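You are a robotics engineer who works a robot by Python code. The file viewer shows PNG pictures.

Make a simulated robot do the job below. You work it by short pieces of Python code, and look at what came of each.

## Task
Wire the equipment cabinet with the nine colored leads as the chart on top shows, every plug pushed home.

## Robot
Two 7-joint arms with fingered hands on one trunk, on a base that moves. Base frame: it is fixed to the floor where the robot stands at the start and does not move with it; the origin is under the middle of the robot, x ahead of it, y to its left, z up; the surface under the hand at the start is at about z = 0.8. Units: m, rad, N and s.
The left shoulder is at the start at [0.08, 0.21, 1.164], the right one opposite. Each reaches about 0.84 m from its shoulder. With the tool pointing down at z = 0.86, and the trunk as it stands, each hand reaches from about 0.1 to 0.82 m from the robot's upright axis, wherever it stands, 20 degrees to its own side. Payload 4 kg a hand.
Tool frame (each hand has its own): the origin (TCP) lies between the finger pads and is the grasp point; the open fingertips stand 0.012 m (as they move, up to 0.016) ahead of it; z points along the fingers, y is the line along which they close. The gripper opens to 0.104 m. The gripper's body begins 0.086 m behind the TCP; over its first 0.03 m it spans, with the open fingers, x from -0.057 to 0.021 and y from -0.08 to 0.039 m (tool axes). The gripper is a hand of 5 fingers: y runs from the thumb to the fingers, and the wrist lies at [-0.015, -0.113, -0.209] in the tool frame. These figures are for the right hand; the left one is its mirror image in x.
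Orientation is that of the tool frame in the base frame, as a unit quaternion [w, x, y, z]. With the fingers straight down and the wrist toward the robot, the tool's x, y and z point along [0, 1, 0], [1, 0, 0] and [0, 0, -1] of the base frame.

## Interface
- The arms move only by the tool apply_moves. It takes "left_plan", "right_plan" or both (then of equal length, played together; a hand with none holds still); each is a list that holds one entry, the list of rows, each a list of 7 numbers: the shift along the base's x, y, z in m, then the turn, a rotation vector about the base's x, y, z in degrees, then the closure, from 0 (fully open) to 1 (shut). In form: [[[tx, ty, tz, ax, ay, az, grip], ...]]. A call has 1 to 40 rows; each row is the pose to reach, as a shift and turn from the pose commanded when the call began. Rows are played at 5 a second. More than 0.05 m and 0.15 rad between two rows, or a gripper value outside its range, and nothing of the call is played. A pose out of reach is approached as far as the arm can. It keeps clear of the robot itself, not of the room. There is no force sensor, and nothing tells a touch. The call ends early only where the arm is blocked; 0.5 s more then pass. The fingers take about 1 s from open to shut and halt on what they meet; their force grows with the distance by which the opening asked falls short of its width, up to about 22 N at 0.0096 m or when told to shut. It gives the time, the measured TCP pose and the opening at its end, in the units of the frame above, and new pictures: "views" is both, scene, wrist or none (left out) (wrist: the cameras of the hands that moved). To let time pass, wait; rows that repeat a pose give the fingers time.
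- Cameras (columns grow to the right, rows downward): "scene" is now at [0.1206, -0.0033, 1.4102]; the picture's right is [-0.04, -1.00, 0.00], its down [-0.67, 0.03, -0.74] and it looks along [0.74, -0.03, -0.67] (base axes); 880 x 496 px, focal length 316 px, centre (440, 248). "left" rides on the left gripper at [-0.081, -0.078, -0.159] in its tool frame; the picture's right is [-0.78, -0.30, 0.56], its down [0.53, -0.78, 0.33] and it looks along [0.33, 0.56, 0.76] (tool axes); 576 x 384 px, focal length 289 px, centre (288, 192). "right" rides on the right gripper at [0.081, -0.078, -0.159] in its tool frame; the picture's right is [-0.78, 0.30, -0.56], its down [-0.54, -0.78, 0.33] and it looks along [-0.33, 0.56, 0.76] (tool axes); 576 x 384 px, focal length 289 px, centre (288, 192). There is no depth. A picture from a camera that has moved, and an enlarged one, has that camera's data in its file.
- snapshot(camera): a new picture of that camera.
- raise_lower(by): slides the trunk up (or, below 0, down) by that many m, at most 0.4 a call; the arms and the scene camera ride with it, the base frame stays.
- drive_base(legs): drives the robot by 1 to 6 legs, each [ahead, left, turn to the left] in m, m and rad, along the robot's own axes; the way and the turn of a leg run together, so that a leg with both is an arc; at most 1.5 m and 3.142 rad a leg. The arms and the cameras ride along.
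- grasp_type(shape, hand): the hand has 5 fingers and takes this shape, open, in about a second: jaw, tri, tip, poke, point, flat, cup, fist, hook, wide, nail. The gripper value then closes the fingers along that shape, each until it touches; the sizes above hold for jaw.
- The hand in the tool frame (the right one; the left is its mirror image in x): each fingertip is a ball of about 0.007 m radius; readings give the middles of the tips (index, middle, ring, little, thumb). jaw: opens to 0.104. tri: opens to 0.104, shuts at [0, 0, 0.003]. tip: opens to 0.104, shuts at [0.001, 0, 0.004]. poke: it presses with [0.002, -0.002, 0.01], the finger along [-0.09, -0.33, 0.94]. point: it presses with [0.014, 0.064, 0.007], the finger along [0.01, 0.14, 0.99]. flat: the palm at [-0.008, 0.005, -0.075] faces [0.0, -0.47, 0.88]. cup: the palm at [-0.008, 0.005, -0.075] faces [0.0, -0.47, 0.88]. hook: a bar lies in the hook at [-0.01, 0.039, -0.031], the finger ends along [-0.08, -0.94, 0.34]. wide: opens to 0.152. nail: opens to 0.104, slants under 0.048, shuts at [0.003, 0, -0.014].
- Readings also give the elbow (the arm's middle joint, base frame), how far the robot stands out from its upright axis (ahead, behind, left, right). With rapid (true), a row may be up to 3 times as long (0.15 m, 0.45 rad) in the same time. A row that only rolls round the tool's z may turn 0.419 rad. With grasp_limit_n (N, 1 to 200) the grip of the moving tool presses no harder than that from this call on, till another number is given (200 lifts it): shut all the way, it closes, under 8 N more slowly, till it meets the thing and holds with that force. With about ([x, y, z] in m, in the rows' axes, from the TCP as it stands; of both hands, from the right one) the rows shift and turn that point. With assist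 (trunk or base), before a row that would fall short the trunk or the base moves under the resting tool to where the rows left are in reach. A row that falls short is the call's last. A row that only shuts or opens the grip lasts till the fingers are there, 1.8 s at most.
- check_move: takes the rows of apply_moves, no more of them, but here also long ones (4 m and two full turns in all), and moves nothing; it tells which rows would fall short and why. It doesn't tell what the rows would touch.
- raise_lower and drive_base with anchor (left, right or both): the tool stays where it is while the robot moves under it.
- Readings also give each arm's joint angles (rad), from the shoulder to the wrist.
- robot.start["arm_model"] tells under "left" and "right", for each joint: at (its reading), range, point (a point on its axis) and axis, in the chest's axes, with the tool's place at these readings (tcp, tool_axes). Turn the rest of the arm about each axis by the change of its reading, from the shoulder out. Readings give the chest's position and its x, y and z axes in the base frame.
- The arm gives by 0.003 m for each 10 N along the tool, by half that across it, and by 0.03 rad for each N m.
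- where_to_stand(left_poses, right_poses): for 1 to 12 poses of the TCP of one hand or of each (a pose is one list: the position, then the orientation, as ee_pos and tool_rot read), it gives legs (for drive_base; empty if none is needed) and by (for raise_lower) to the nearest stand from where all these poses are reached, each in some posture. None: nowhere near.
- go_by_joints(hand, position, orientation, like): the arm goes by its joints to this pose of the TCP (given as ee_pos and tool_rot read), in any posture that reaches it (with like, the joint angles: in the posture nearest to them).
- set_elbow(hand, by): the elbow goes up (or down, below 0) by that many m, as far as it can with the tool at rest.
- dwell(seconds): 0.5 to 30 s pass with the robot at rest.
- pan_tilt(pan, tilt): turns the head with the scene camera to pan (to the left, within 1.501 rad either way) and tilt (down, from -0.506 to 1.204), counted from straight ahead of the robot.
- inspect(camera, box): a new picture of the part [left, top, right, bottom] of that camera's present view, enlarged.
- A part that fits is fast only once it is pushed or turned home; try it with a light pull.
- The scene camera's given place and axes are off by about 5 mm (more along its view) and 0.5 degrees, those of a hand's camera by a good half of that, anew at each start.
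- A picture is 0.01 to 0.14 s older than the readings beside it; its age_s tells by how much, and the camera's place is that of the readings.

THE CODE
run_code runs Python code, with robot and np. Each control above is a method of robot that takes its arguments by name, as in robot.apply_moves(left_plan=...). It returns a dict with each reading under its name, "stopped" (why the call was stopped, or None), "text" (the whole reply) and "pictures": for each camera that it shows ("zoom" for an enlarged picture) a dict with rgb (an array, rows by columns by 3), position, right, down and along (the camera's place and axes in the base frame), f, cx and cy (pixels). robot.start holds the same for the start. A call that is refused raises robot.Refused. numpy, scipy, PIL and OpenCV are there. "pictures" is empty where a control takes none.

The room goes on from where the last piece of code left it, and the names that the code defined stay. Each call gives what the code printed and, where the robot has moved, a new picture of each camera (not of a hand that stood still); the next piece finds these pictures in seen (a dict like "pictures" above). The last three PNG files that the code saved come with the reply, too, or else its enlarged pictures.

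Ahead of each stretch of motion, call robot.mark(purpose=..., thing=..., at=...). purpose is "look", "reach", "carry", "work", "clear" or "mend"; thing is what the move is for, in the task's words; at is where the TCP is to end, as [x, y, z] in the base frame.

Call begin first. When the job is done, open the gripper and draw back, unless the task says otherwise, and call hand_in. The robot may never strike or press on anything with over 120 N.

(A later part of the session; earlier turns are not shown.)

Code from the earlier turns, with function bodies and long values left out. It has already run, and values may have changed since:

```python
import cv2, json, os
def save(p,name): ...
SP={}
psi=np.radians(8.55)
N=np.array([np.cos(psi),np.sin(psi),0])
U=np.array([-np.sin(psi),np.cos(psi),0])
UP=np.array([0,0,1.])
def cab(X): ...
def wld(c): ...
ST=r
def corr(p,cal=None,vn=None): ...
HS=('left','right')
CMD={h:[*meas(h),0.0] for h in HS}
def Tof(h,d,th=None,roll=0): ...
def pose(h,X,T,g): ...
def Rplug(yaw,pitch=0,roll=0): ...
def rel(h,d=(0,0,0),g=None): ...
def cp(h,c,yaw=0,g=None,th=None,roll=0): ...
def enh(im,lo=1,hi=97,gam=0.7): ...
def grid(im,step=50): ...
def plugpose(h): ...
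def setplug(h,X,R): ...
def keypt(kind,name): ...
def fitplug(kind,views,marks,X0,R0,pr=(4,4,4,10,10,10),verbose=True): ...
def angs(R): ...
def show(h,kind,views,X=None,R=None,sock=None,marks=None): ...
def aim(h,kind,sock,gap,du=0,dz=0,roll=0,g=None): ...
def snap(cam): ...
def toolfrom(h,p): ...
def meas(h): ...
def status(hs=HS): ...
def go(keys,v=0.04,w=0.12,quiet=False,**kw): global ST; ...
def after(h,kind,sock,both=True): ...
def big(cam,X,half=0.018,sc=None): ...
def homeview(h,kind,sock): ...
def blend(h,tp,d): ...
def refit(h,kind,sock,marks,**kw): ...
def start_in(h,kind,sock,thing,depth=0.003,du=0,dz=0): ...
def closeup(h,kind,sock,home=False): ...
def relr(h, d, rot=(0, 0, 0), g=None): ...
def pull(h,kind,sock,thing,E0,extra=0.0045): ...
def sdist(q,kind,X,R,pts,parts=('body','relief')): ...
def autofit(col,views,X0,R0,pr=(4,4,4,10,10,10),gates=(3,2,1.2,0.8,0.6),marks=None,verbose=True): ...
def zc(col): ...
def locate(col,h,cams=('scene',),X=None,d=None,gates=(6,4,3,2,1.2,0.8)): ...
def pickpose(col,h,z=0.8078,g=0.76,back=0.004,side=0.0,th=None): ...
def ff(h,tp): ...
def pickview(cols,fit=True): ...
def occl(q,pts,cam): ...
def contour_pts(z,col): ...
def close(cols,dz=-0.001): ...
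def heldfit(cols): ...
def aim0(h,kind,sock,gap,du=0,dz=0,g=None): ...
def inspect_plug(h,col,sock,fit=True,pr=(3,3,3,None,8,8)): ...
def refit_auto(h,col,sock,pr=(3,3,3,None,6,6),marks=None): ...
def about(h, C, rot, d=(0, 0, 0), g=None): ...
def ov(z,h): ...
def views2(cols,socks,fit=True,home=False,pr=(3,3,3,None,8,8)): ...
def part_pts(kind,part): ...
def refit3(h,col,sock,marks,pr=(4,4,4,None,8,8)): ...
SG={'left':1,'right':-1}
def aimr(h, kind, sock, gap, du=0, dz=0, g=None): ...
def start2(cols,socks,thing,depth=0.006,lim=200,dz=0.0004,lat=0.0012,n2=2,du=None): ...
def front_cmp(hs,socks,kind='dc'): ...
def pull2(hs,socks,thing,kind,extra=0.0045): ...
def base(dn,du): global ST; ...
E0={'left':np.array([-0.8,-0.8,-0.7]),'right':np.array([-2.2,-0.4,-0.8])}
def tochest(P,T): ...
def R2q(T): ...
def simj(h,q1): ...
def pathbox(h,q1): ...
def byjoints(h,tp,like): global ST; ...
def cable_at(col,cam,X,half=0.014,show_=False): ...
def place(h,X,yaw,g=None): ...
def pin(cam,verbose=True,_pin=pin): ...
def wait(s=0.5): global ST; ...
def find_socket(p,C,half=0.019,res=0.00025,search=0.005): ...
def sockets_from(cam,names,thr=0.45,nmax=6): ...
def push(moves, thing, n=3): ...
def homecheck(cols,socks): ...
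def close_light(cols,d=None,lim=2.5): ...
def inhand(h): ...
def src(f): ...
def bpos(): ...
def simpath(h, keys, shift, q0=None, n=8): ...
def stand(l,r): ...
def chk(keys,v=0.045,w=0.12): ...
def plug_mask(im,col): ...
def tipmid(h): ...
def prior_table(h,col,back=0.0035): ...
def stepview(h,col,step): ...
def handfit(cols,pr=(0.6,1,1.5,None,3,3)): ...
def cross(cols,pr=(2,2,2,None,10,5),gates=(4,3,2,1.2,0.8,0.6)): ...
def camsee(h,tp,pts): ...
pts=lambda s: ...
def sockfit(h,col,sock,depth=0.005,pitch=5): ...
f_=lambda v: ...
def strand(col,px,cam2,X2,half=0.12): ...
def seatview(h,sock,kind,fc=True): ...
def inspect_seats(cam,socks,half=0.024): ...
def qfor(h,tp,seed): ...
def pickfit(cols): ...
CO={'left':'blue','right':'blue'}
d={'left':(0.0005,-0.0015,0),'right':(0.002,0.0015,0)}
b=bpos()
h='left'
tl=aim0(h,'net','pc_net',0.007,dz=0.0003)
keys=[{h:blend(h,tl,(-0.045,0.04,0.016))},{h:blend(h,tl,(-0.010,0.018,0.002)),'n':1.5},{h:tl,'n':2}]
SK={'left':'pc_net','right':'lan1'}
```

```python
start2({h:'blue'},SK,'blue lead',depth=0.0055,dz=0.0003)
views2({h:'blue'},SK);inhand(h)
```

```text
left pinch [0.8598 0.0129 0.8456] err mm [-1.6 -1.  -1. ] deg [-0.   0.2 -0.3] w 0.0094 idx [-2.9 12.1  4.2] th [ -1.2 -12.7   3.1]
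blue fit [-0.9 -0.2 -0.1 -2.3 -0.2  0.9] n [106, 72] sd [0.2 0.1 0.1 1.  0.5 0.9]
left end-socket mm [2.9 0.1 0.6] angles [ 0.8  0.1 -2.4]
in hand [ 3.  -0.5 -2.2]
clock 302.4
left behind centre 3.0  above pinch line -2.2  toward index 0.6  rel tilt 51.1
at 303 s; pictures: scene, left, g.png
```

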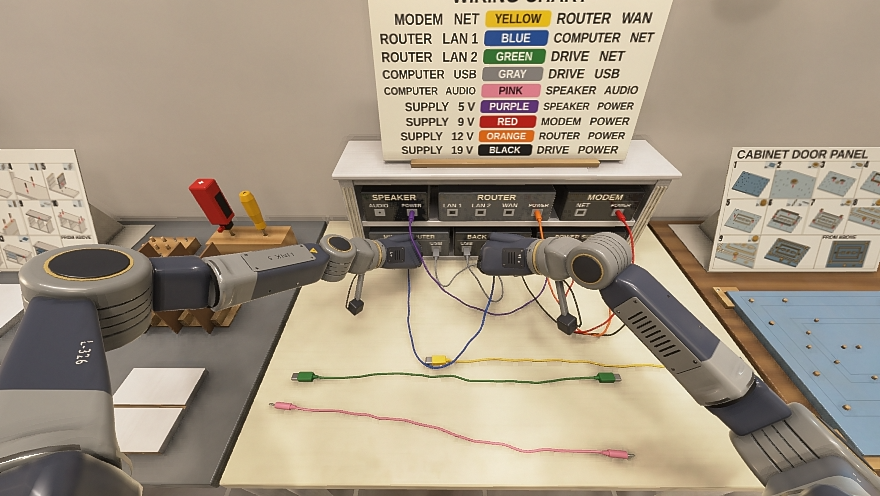

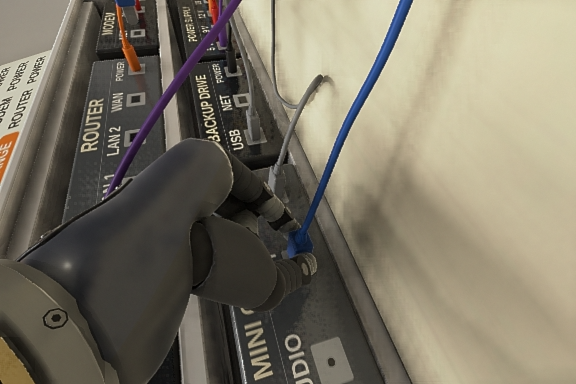

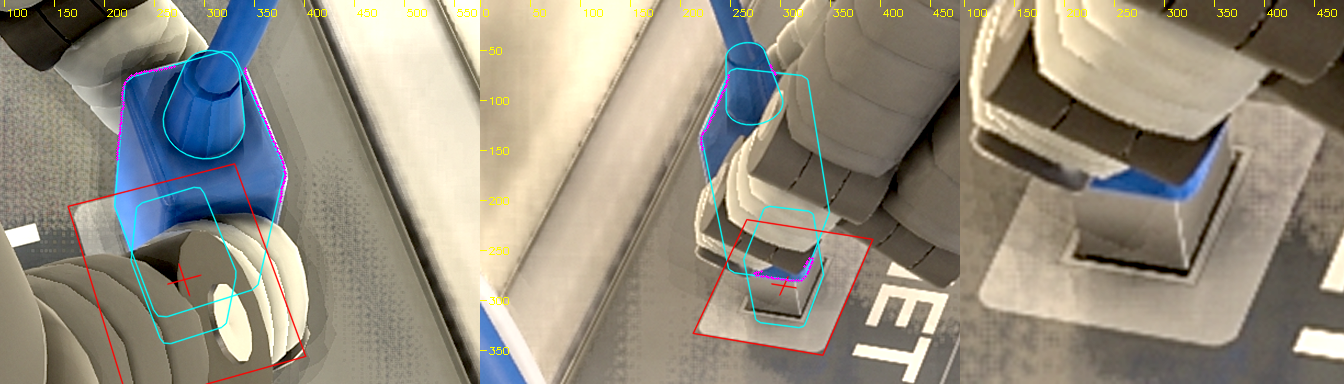

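```python
push({h:((0.0003,-0.0002),0.016,0.003)},'blue lead')
setplug(h,SP['pc_net']+0.0003*UP-0.0145*N,Rplug(psi));homecheck({h:'blue'},SK);inhand(h)
```

```text
left pinch [0.8693 0.0136 0.8452] err mm [-8.  -3.6 -1.3] deg [-0.2  0.6 -0.7] w 0.009 idx [-0.7 11.5  3.5] th [ -1.  -12.2   2.5]
blue fit [ 0.6 -0.2 -0.1 -2.8 -1.3  0.2] n [107, 52] sd [0.2 0.2 0.2 1.  0.9 0.9]
left end-socket mm [11.8 -0.1  0.8] angles [ 0.2  1.3 -2.8]
in hand [ 2.4 -1.2 -2.1]
left behind centre 2.3  above pinch line -2.1  toward index 1.1  rel tilt 49.6
at 304 s; pictures: scene, left, g.png
```

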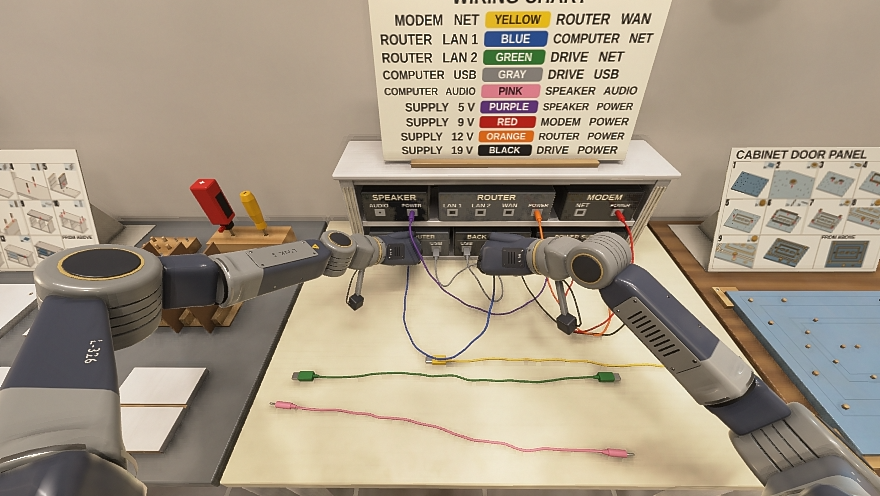

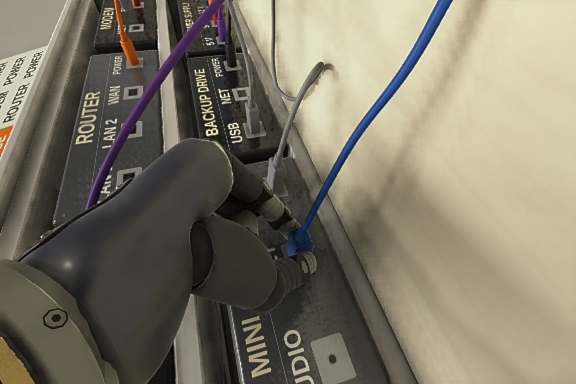

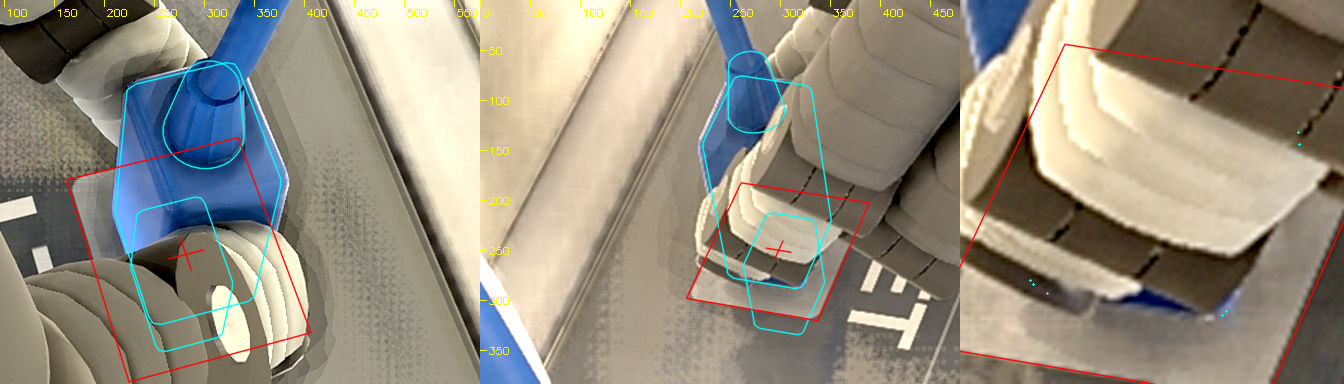

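```python
def press_pull(hs,thing,kind,extra=0.002,dz=None):
    dz=dz or {}
    robot.mark(purpose='work',thing=thing,at=rel(hs[0],(extra,0,0))[0].tolist())
    go([dict({h_:rel(h_,(extra,SG[h_]*0.0004,dz.get(h_,0))) for h_ in hs},n=1)],quiet=True)
    for c in HS: pin(c,False)
    status(hs);a_=[seatview(h_,SK[h_],kind) for h_ in hs]
    pull2(hs,SK,thing,kind);b_=[seatview(h_,SK[h_],kind) for h_ in hs]
    save(np.vstack(a_),'a.png');save(np.vstack(b_),'g.png')
press_pull([h],'blue lead','net',dz={h:0.0003})
```

```text
left pinch [0.8696 0.0135 0.8452] err mm [-9.8 -4.1 -1.5] deg [-0.2  0.7 -0.8] w 0.009 idx [-0.7 11.5  3.5] th [ -1.  -12.2   2.5]
left pinch [0.8671 0.0138 0.8452] err mm [ 2.   0.5 -1.5] deg [0.1 0.  0. ] w 0.0082 idx [-0.7 11.5  3.5] th [  0.  -13.3   2.5]
at 305 s; pictures: scene, a.png, g.png
```

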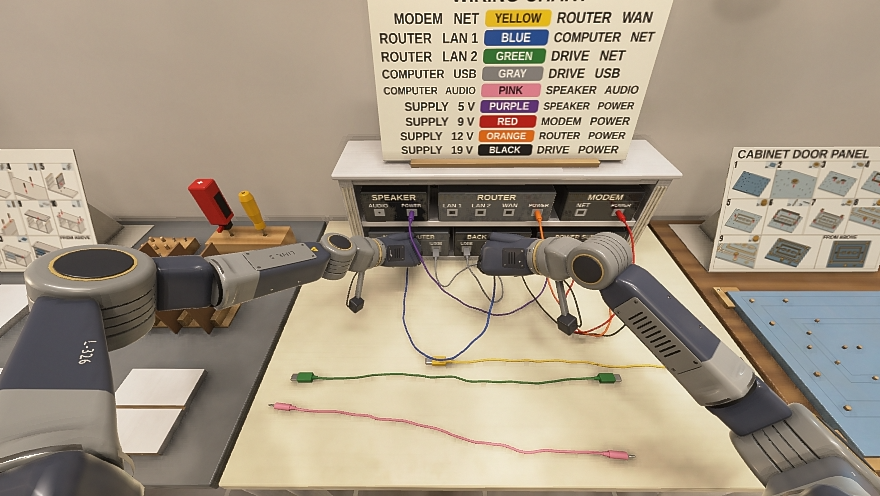

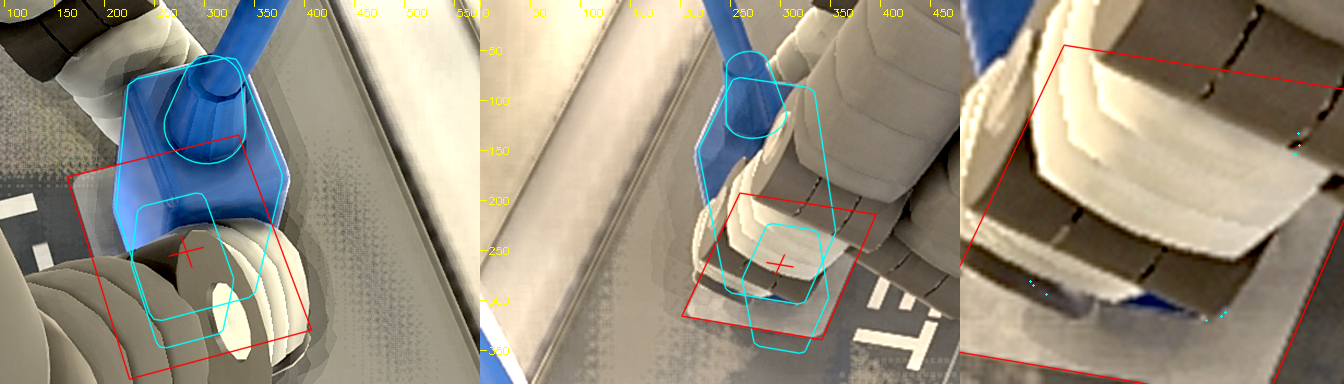

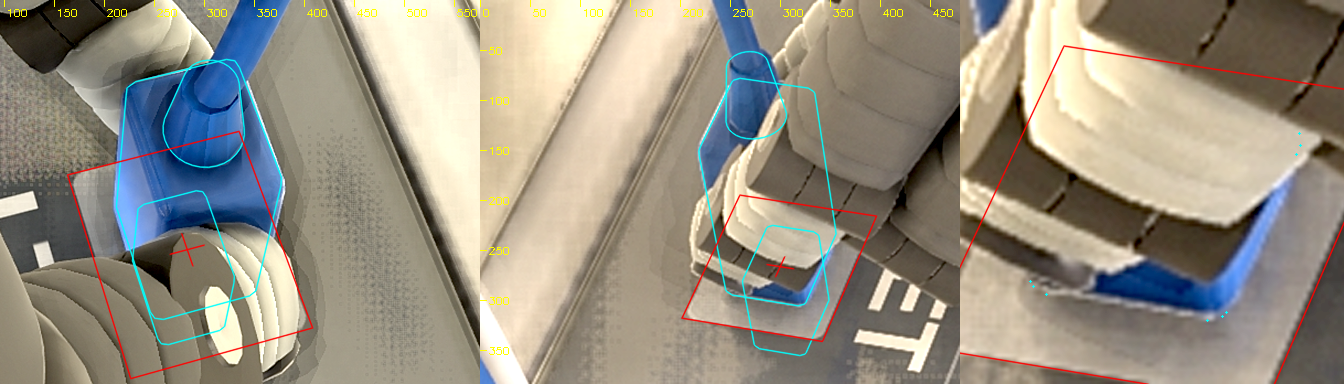

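```python
robot.mark(purpose='clear',thing='blue lead',at=rel('left',(-0.02,0.005,0.025))[0].tolist())
go([{'left':rel('left',(0.0015,0,0),0.72)}],quiet=True)
h='right';E0[h]=np.array([5.5,-5.5,-1.0])
tr=aim0(h,'net','lan1',0.007,dz=0.0003);vl=cp('left',(0.812,0.135,0.985),0,0.76,46)
keys=[{'left':rel('left',(-0.022,0.003,0.022),0.72),'n':2},{'left':cp('left',(0.82,0.075,0.90),0,0.74,50),'right':blend(h,tr,(-0.06,-0.05,-0.012))},{'left':vl,'right':blend(h,tr,(-0.012,-0.004,0))},{'left':vl,'right':tr,'n':1.5}]
print(chk(keys))
for h_ in HS: print(simpath(h_,[k[h_] for k in keys if h_ in k],(0,0)))
robot.mark(purpose='carry',thing='blue lead',at=tr[0].tolist())
go(keys,v=0.04,quiet=True);print([ST[h_+'_joint angles'] for h_ in HS])
views2({h:'blue'},SK);inhand(h)
save(np.hstack([inspect_seats('left',['pc_net','spk_pow','pc_usb']),inspect_seats('right',['pc_net'])]),'a.png')
```

```text
OK
(array([ 0.83,  1.91, -2.09,  1.38, -0.06,  0.44,  0.83]), np.float64(0.0), np.float64(0.25))
(array([ 0.43,  1.1 , -1.14,  1.36,  0.95, -0.78, -0.98]), np.float64(0.0), np.float64(1.06))
[[0.922, 1.728, -1.824, 1.408, -0.674, 0.504, 1.243], [0.44, 1.103, -1.129, 1.351, 0.972, -0.792, -1.0]]
right pinch [ 0.851  -0.0951  0.9617] err mm [ 5.6 -5.5 -0.4] deg [ 0.   0.4 -0.1] w 0.0142 idx [ 1.5 11.7  2.8] th [  1.  -12.    1.7]
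blue fit [-0.5 -0.4 -0.3  1.8 -0.1 -4.2] n [110, 119] sd [0.2 0.2 0.1 1.  0.5 1.1]
right end-socket mm [-7.4 -2.3  0.5] angles [-4.3 -0.4  1.8]
in hand [ 1.5  1.8 -2. ]
clock 310.1
right behind centre 1.4  above pinch line -2.1  toward index 1.8  rel tilt 48.4
at 310 s; pictures: scene, right, left, g.png, a.png
```

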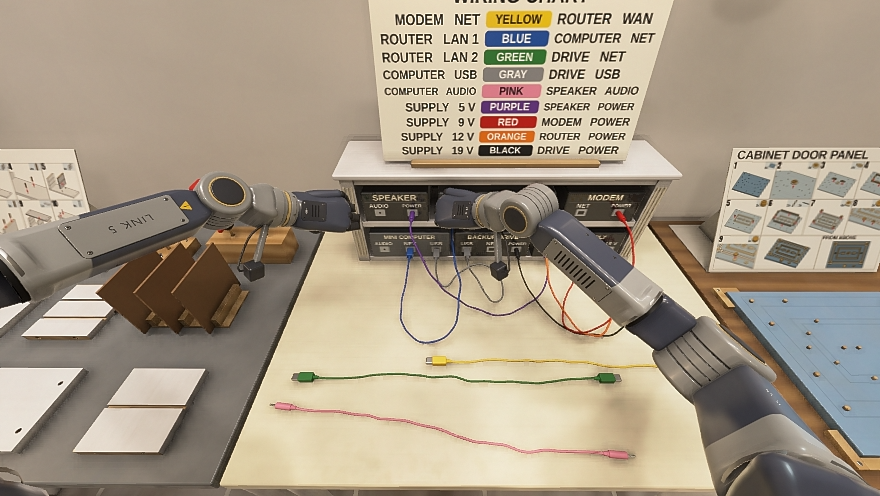

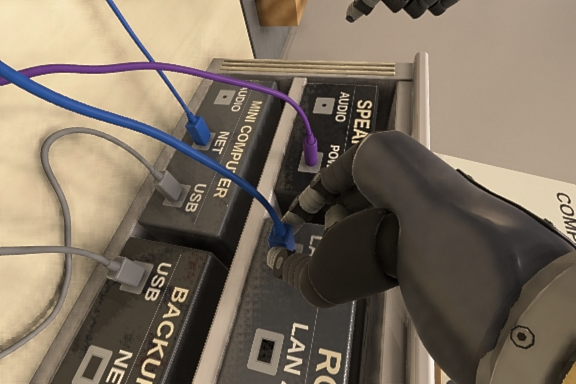

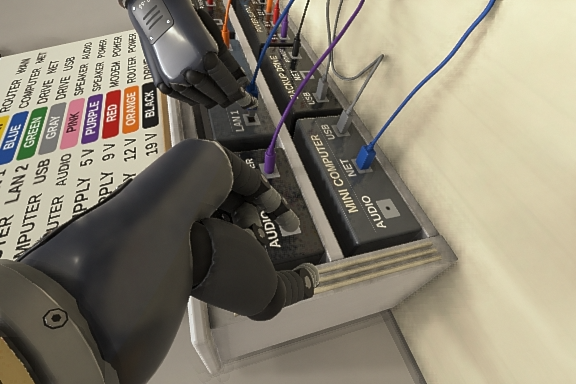

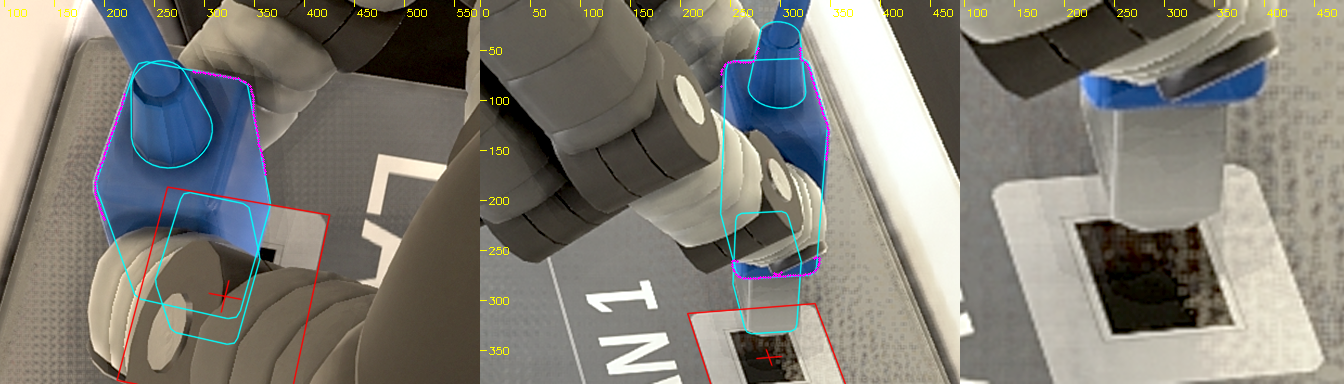

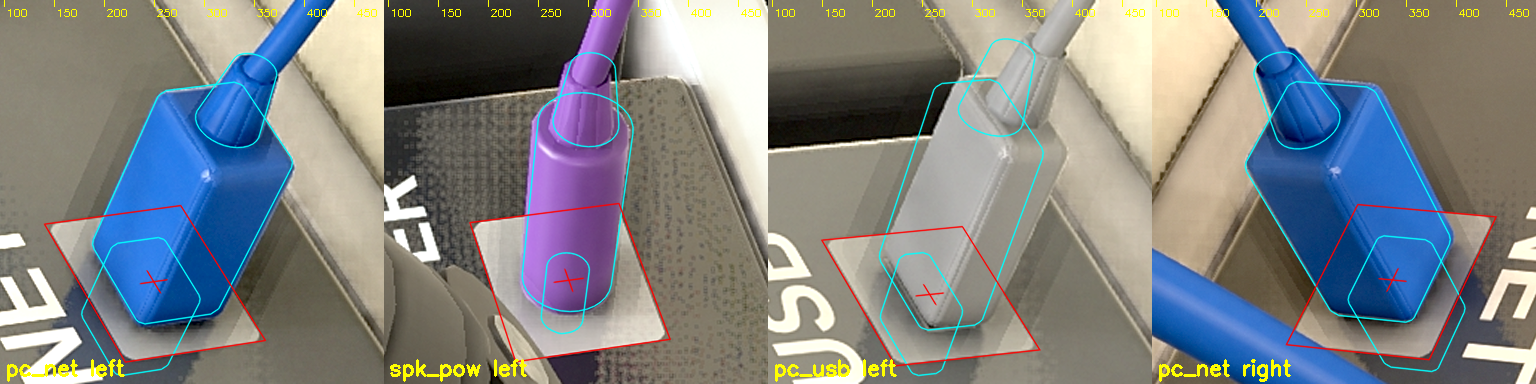

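```python
Xu=SP['pc_usb']+0.0003*UP-0.014*N
vu=[big('right',Xu-0.003*N-0.001*UP,0.022),big('left',Xu-0.003*N-0.001*UP,0.022)]
save(np.hstack([grid(enh(v['rgb'])) for v in vu]),'a.png')
save(np.hstack([inspect_seats('right',['pc_usb','dr_usb']),inspect_seats('left',['dr_usb']),inspect_seats('right',['spk_pow'])]),'g.png')
```

```text
at 310 s; pictures: a.png, g.png
```

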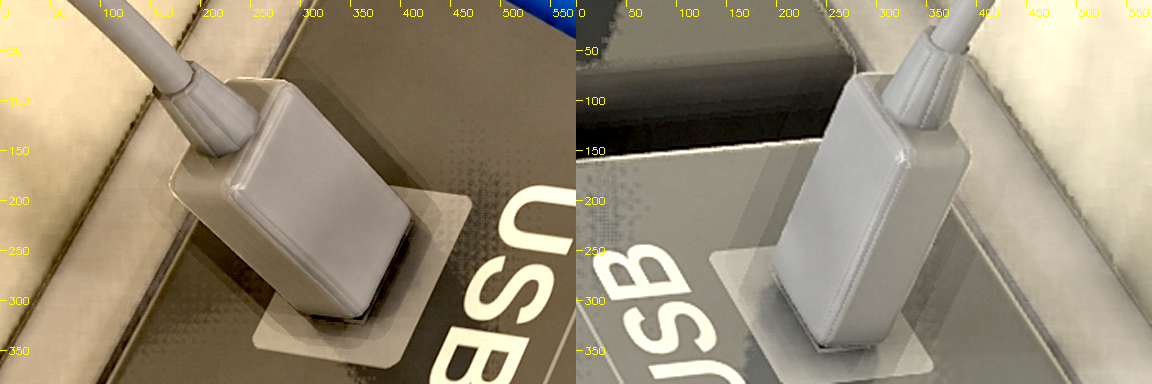

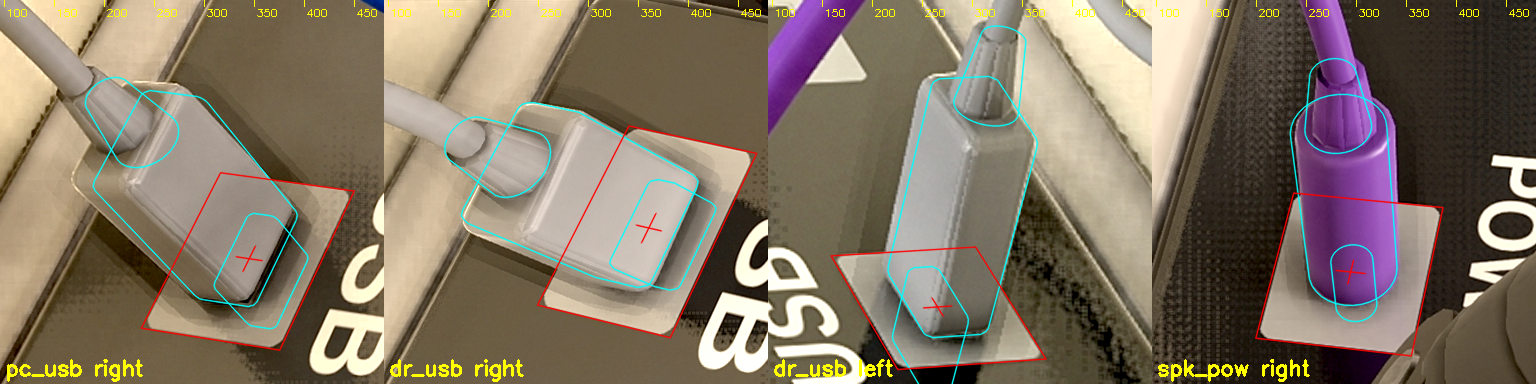

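```python
mk=[{'body':[(171,180),(178,197),(240,255),(300,313),(360,316),(390,266),(410,218),(350,148),(288,83),(235,79)]},
    {'body':[(u_-576,v_) for u_,v_ in[(857,74),(815,172),(775,272),(780,288),(818,343),(880,345),(925,255),(969,162),(960,135)]]}]
Xg,Rg=fitplug('usb',vu,mk,Xu,Rplug(psi),pr=(4,4,4,5,8,8));print(cab(Xg+Rg@keypt('usb','front')-SP['pc_usb'])*1e3,angs(Rg))
start2({h:'blue'},SK,'blue lead',depth=0.0055,dz=0.0003)
views2({h:'blue'},SK);inhand(h)
```

```text
fit [-0.53  0.38 -1.81  0.1  -5.77 -0.63] rms 0.83 sd [0.25 0.16 0.17 1.75 0.92 1.25]
[-0.8533  0.2316 -0.1233] [-0.6  5.8  0.1]
right pinch [ 0.8592 -0.0925  0.9619] err mm [ 0.9 -2.   0.1] deg [-0.1  0.5  0.2] w 0.0147 idx [ 1.1 11.3  2.7] th [  3.8 -12.5   1.3]
blue fit [-1.2  0.  -0.7  6.7 -0.4 -9.4] n [112, 95] sd [0.1 0.1 0.1 0.9 0.5 1. ]
right end-socket mm [-0.7 -1.7 -0. ] angles [-9.1 -0.3  6.5]
in hand [ 0.2  1.9 -2.7]
clock 311.5
right behind centre -0.1  above pinch line -2.8  toward index 1.8  rel tilt 47.7
at 311 s; pictures: scene, right, g.png
```

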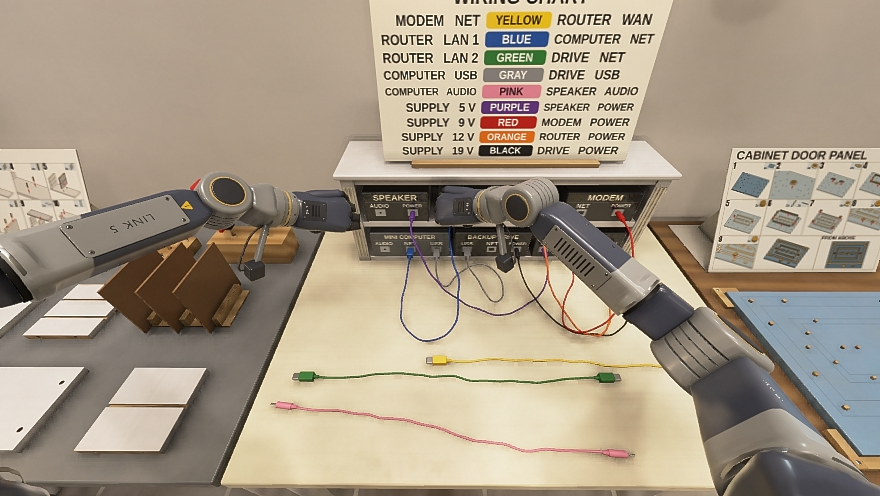

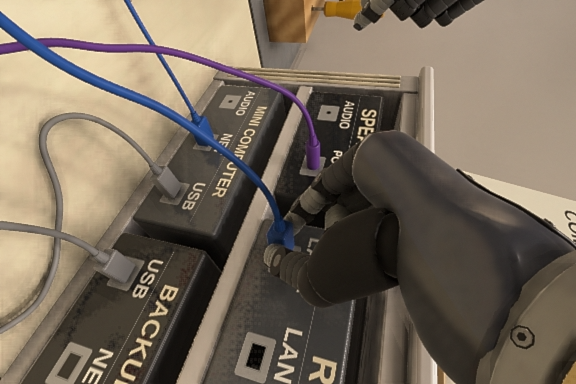

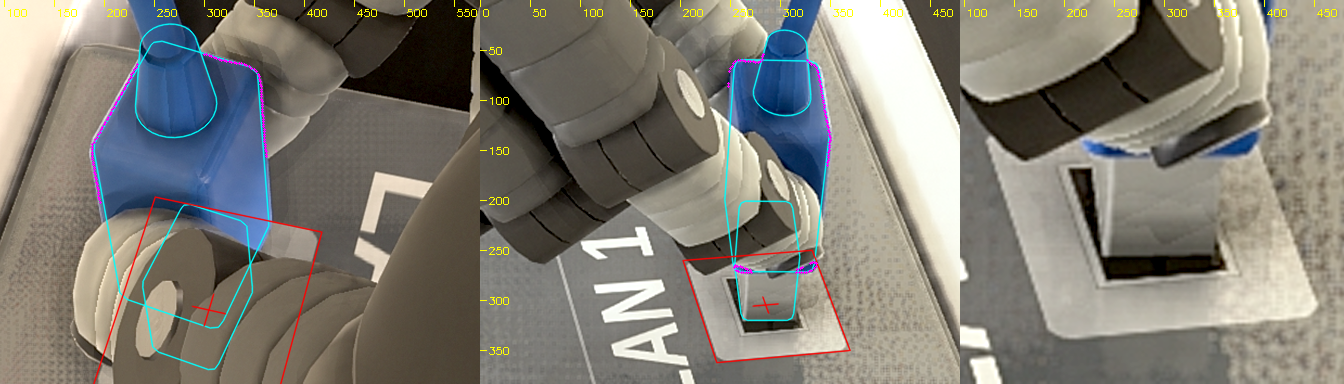

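```python
robot.mark(purpose='mend',thing='blue lead',at=rel(h,(-0.0085,0.002,0))[0].tolist())
go([{h:rel(h,(-0.0082,0.0025,0.0)),'n':2}],quiet=True)
X,R=plugpose(h);setplug(h,X+0.001*N,Rplug(psi-np.radians(4),0,np.radians(3)))
views2({h:'blue'},SK);inhand(h)
```

```text
right pinch [ 0.8564 -0.0935  0.9615] err mm [ 6.2 -5.4 -0.3] deg [-0.2  0.4 -0.2] w 0.0148 idx [ 1.1 11.3  2.7] th [ -2.4 -11.5   1.5]
blue fit [ 1.3 -0.2  2.4 -7.7 -1.4  6.6] n [115, 114] sd [0.1 0.1 0.1 1.1 0.5 1. ]
right end-socket mm [-1.1  2.2  2.6] angles [ 2.6  1.3 -4.8]
in hand [ 2.5  1.5 -0.4]
clock 312.5
right behind centre 2.5  above pinch line -0.4  toward index 1.4  rel tilt 47.1
at 313 s; pictures: scene, right, g.png
```

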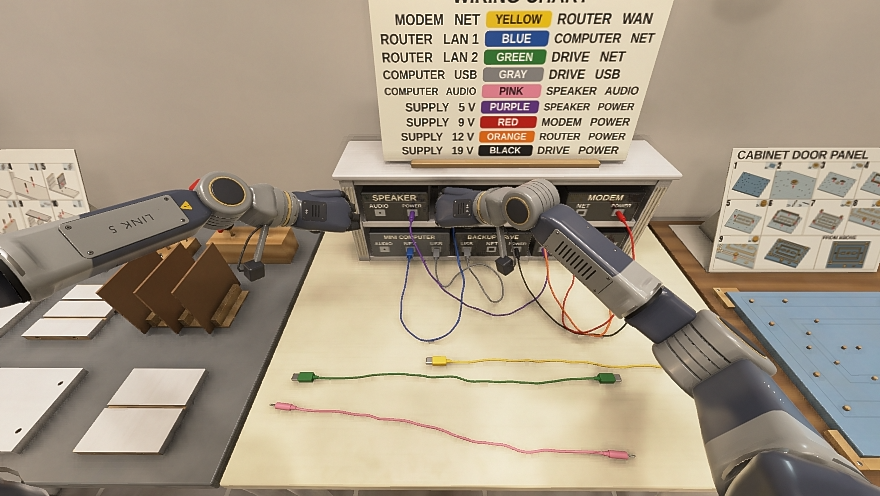

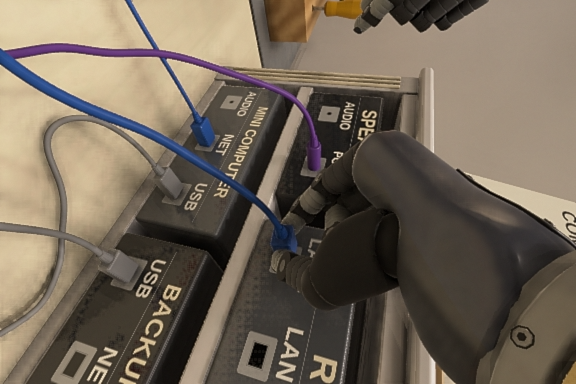

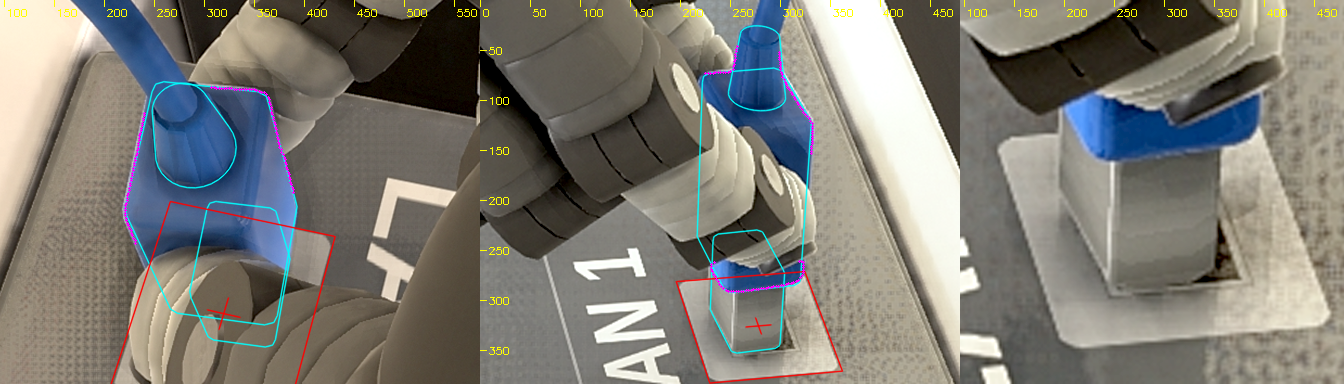

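```python
t_=aim(h,'net','lan1',0.003,0,0.0003)
robot.mark(purpose='mend',thing='blue lead',at=t_[0].tolist())
go([{h:rel(h,(-0.0015,0,0)),'n':1},{h:t_,'n':2}],quiet=True)
views2({h:'blue'},SK);inhand(h)
```

```text
right pinch [ 0.8547 -0.094   0.9591] err mm [ 6.6 -5.  -0.8] deg [-0.1  0.3  0.2] w 0.0145 idx [ 1.6 11.8  2.7] th [ -0.6 -13.3   2.7]
blue fit [-0.6 -0.3 -1.  -0.5  0.5  1.4] n [113, 120] sd [0.1 0.2 0.1 1.  0.4 1. ]
right end-socket mm [-3.2  0.9 -1.5] angles [ 1.8 -0.5 -0.4]
in hand [ 1.9  1.1 -1.3]
clock 314.1
right behind centre 2.0  above pinch line -1.4  toward index 0.9  rel tilt 47.7
at 314 s; pictures: scene, right, g.png
```

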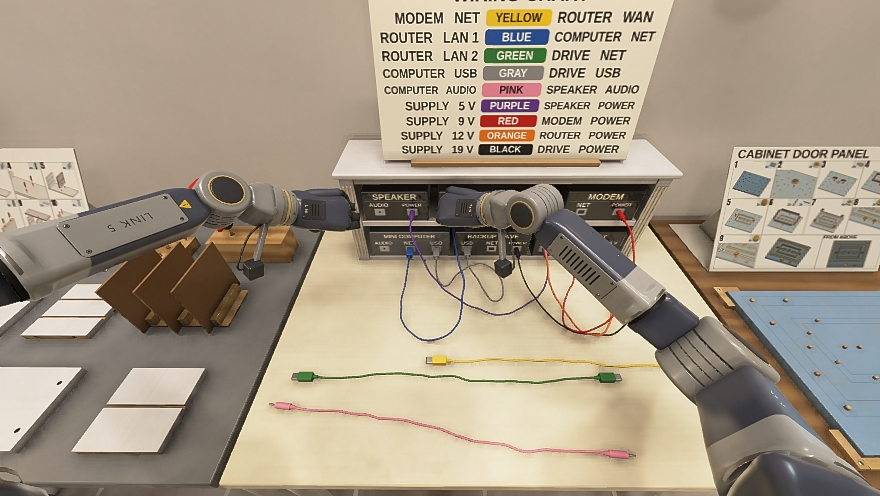

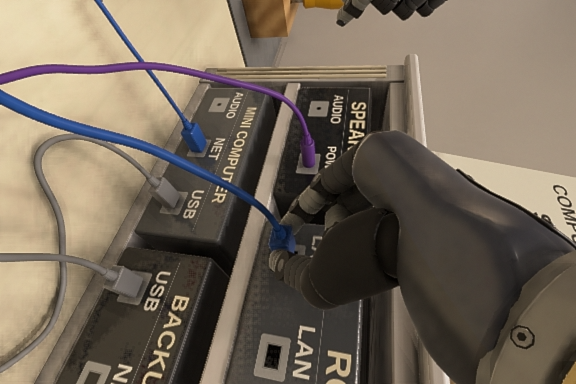

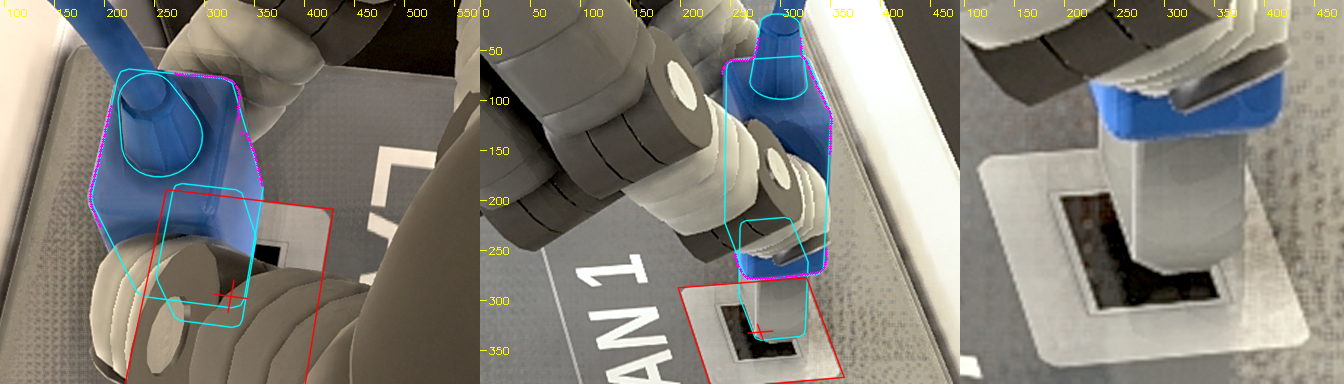

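```python
keys=[{h:rel(h,(0.001,-0.0005,0.0018)),'n':2},{h:rel(h,(0.0045,-0.0005,0.0018)),'n':2},{h:rel(h,(0.008,-0.0012,0.0018)),'n':1}]
robot.mark(purpose='work',thing='blue lead',at=keys[-1][h][0].tolist())
go(keys,quiet=True)
views2({h:'blue'},SK);inhand(h)
```

```text
right pinch [ 0.8608 -0.0942  0.9613] err mm [ 4.7 -4.  -0.4] deg [-0.   0.4  0.1] w 0.0145 idx [ 1.6 11.8  2.7] th [  0. -13.   2.]
blue fit [-0.5  0.1 -0.2  0.4 -0.4  0.8] n [112, 119] sd [0.2 0.2 0.1 1.  0.5 1. ]
right end-socket mm [2.3 1.1 0.7] angles [ 2.5 -0.1  0.1]
in hand [ 1.4  1.2 -1.5]
clock 315.6
right behind centre 1.5  above pinch line -1.6  toward index 1.0  rel tilt 47.2
at 316 s; pictures: scene, right, g.png
```

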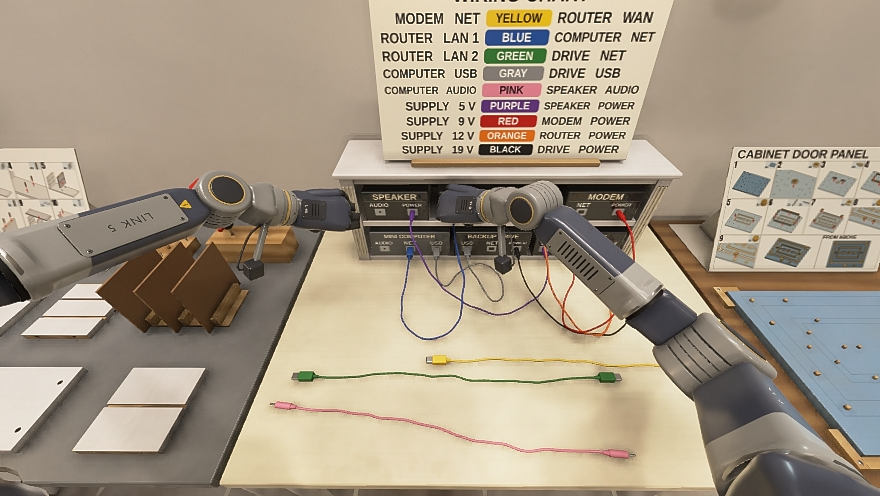

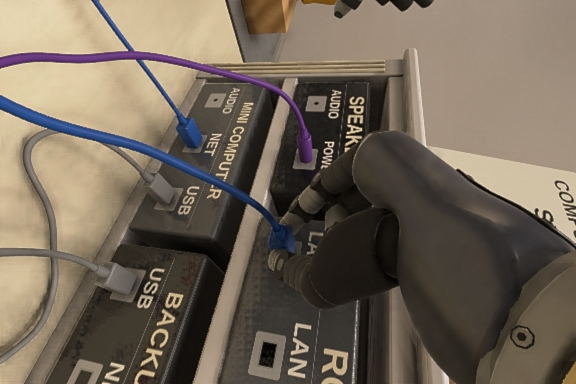

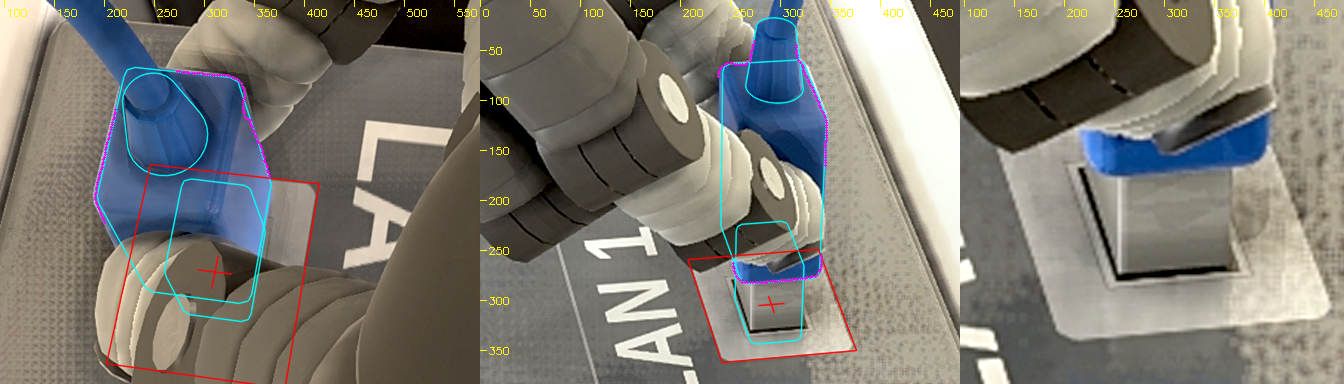

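```python
push({h:((0.0003,-0.0002),0.0168,-0.0032)},'blue lead')
setplug(h,SP['lan1']+0.0003*UP-0.0145*N,Rplug(psi));homecheck({h:'blue'},SK);inhand(h)
```

```text
right pinch [ 0.8727 -0.0944  0.9626] err mm [-0.1 -1.3  1. ] deg [-0.   0.7  0.1] w 0.0148 idx [ 2.6 11.5  3.4] th [  1.9 -13.5   2.1]
blue fit [ 0.2  0.   0.1 -1.  -0.9  1.6] n [122, 103] sd [0.2 0.2 0.1 0.9 0.5 1. ]
right end-socket mm [11.5  0.7  0.8] angles [ 1.6  0.9 -1. ]
in hand [-1.4  1.4 -3.1]
right behind centre -1.4  above pinch line -3.2  toward index 1.1  rel tilt 46.0
at 317 s; pictures: scene, right, g.png
```

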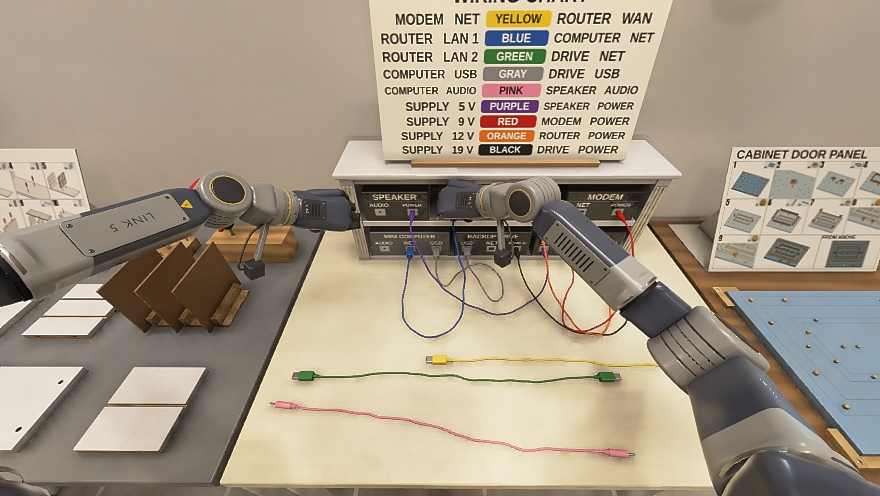

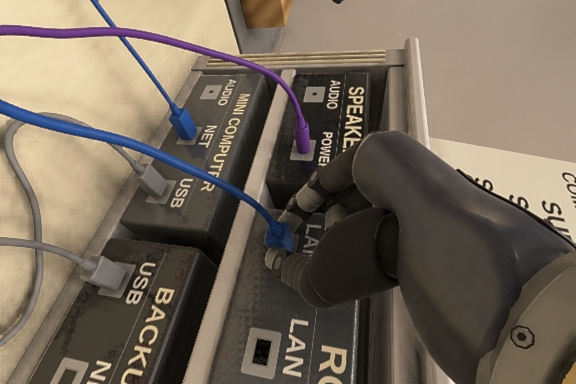

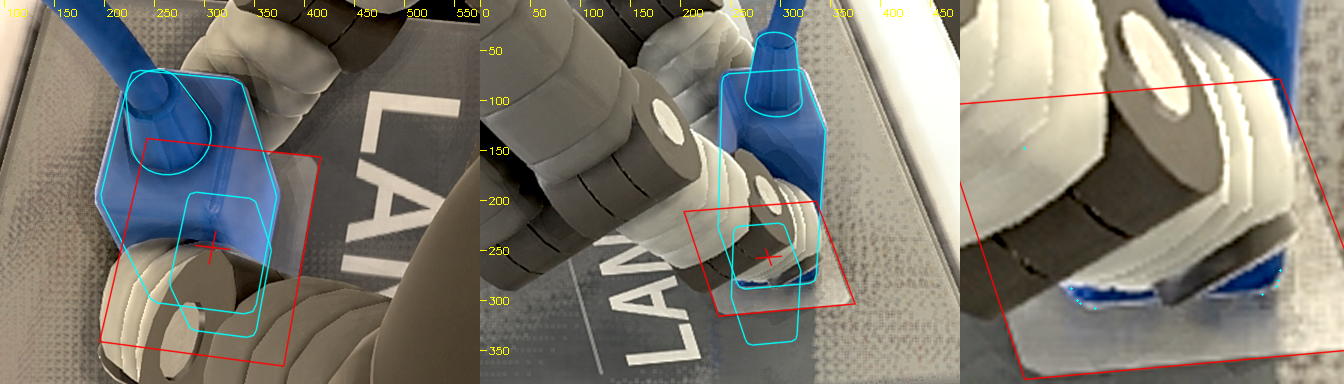

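```python
press_pull([h],'blue lead','net',extra=0.0025,dz={h:-0.0004})
```

```text
right pinch [ 0.8731 -0.0944  0.9626] err mm [-2.3 -0.9  1.4] deg [0.  0.7 0.2] w 0.0148 idx [ 4.3 11.1  2.3] th [  1.9 -13.5   2.1]
right pinch [ 0.8707 -0.0942  0.9612] err mm [ 7.7 -5.3  0. ] deg [-0.1  0.2 -0.2] w 0.0142 idx [ 1.5 11.8  2.7] th [ -0.5 -13.1   2.8]
at 318 s; pictures: scene, a.png, g.png
```

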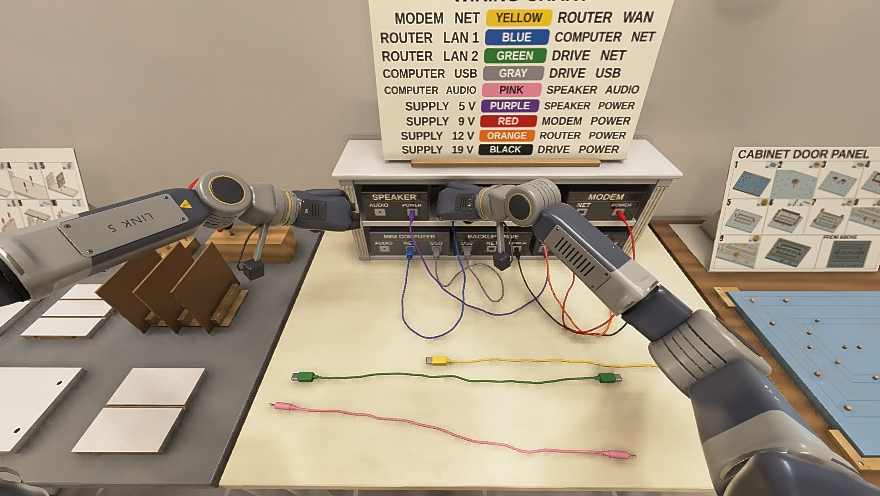

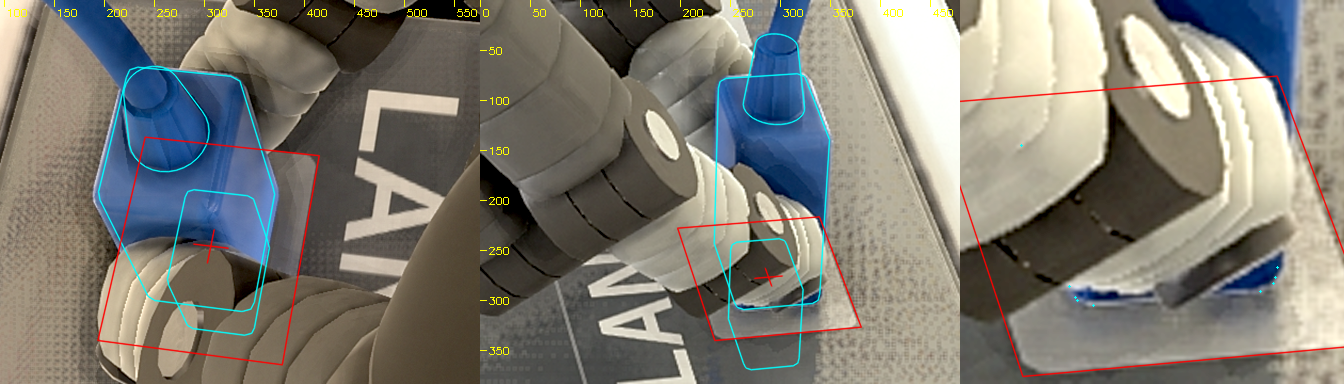

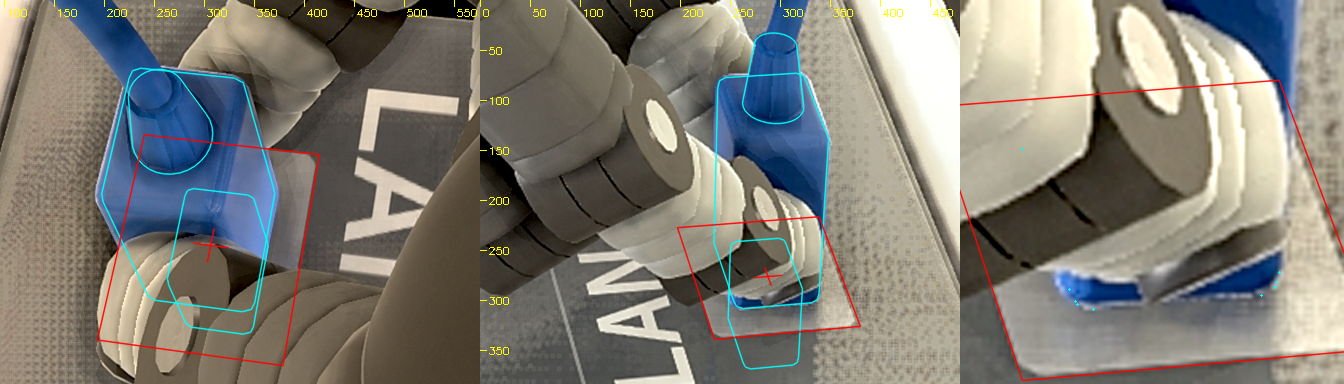

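```python
def strands(cols,box,cams=('left','right','scene'),need=2,step=0.002):
    g=np.stack(np.meshgrid(*[np.arange(a,b,step) for a,b in box],indexing='ij'),-1).reshape(-1,3);W=g[:,:1]*N+g[:,1:2]*U+g[:,2:]*UP
    out={};vs=[snap(c) for c in cams]
    for col in cols:
        cnt=np.zeros((len(vs),len(W)),bool)
        for i,v in enumerate(vs):
            q=corr(v);m=plug_mask(v['rgb'],col).astype(np.uint8)
            if cams[i]=='scene': m=cv2.dilate(m,np.ones((2,2),np.uint8))
            d=W-q['position'];zz=d@q['along'];x=(q['cx']+q['f']*(d@q['right'])/zz).astype(int);y=(q['cy']+q['f']*(d@q['down'])/zz).astype(int)
            ok=(zz>0.02)&(x>=0)&(x<m.shape[1])&(y>=0)&(y<m.shape[0]);cnt[i,ok]=m[y[ok],x[ok]]>0
        out[col]=g[cnt.sum(0)>=need]
    return out
print(wld([1,0,0]),N, wld([0,0,0]))
S_=strands(['purple','blue'],[(0.68,0.85),(-0.16,0.04),(0.80,0.97)],cams=('left','right'))
for col,P_ in S_.items():
    print(col)
    for z0 in np.arange(0.955,0.80,-0.015):
        s=P_[np.abs(P_[:,2]-z0)<0.003]
        if col=='blue': s=s[s[:,1]<-0.03]
        if len(s): print('  z %.3f n %.3f u %.3f'%(z0,np.median(s[:,0]),np.median(s[:,1])),s.std(0).round(3)[:2],len(s))
save(np.zeros((2,2,3),np.uint8),'g.png')
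```

```text
[0.9905 0.1377 0.    ] [0.9905 0.1377 0.    ] [0. 0. 0.]
purple
  z 0.955 n 0.824 u 0.000 [0.006 0.002] 35
  z 0.940 n 0.796 u -0.012 [0.021 0.025] 36
  z 0.925 n 0.784 u -0.022 [0.002 0.002] 14
  z 0.910 n 0.772 u -0.030 [0.002 0.001] 10
  z 0.895 n 0.760 u -0.040 [0.001 0.002] 10
  z 0.880 n 0.752 u -0.052 [0.001 0.002] 12
  z 0.865 n 0.742 u -0.068 [0.001 0.002] 7
blue
  z 0.955 n 0.830 u -0.094 [0.007 0.002] 24
  z 0.940 n 0.794 u -0.098 [0.004 0.002] 27
  z 0.925 n 0.770 u -0.104 [0.01  0.009] 31
  z 0.910 n 0.752 u -0.112 [0.002 0.002] 13
at 318 s; pictures: none, as the robot has not moved
```

```python
h='right';E0[h]=np.array([5.5,-5.2,-0.6])
Gg=Xg-0.0045*Rg[:,0]
Tg=Tof(h,psi-np.radians(2.5),50,-3)
tg=ff(h,pose(h,Gg,Tg,0.76));app=(tg[0]-0.016*Tg[:,2],Tg,0.76)
keys=[{h:rel(h,(-0.022,0.002,0.032),0.72),'n':2},{h:ff(h,cp(h,(0.825,-0.055,0.985),-2,0.78,49,-3)),'n':1.5},{h:ff(h,cp(h,(0.82,-0.052,0.90),-2.5,0.79,50,-3))},{h:app,'n':2.5}]
print(chk(keys,0.035),simpath(h,[k[h] for k in keys],(0,0)))
robot.mark(purpose='clear',thing='blue lead',at=keys[0][h][0].tolist())
go([{h:rel(h,(0.0012,0,0),0.72)}],quiet=True)
robot.mark(purpose='mend',thing='gray lead',at=app[0].tolist())
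go(keys,v=0.035,quiet=True);print(ST[h+'_joint angles'])
for c in HS: pin(c)
status([h])
vb=[big('right',Xg,0.024),big('left',Xg,0.03)]
save(show(h,'usb',vb,Xg,Rg,sock='pc_usb'),'g.png');save(np.hstack([inspect_seats('left',['lan1','spk_pow']),enh(big('left',wld([0.80,-0.05,0.92]),0.08)['rgb'])]),'a.png')
```

```text
OK (array([ 0.3 ,  1.01, -1.28,  1.15,  0.83, -0.58, -1.01]), np.float64(0.0), np.float64(1.12))
[0.302, 1.025, -1.288, 1.138, 0.869, -0.579, -1.038]
pin left149 6 [-0.1  0.3  1.4 -0.9  0.  -0.4] rms 0.2
pin right149 1 [-1.2  0.5  0.2 -0.6 -1.3 -0.2] rms 0.19
right pinch [ 0.8554 -0.0521  0.8522] err mm [ 6.4 -4.6  0.4] deg [-0.2  0.3  0.2] w 0.0257 idx [ 0.1 19.   2.9] th [  0.  -20.2   2.7]
at 322 s; pictures: scene, right, g.png, a.png
```

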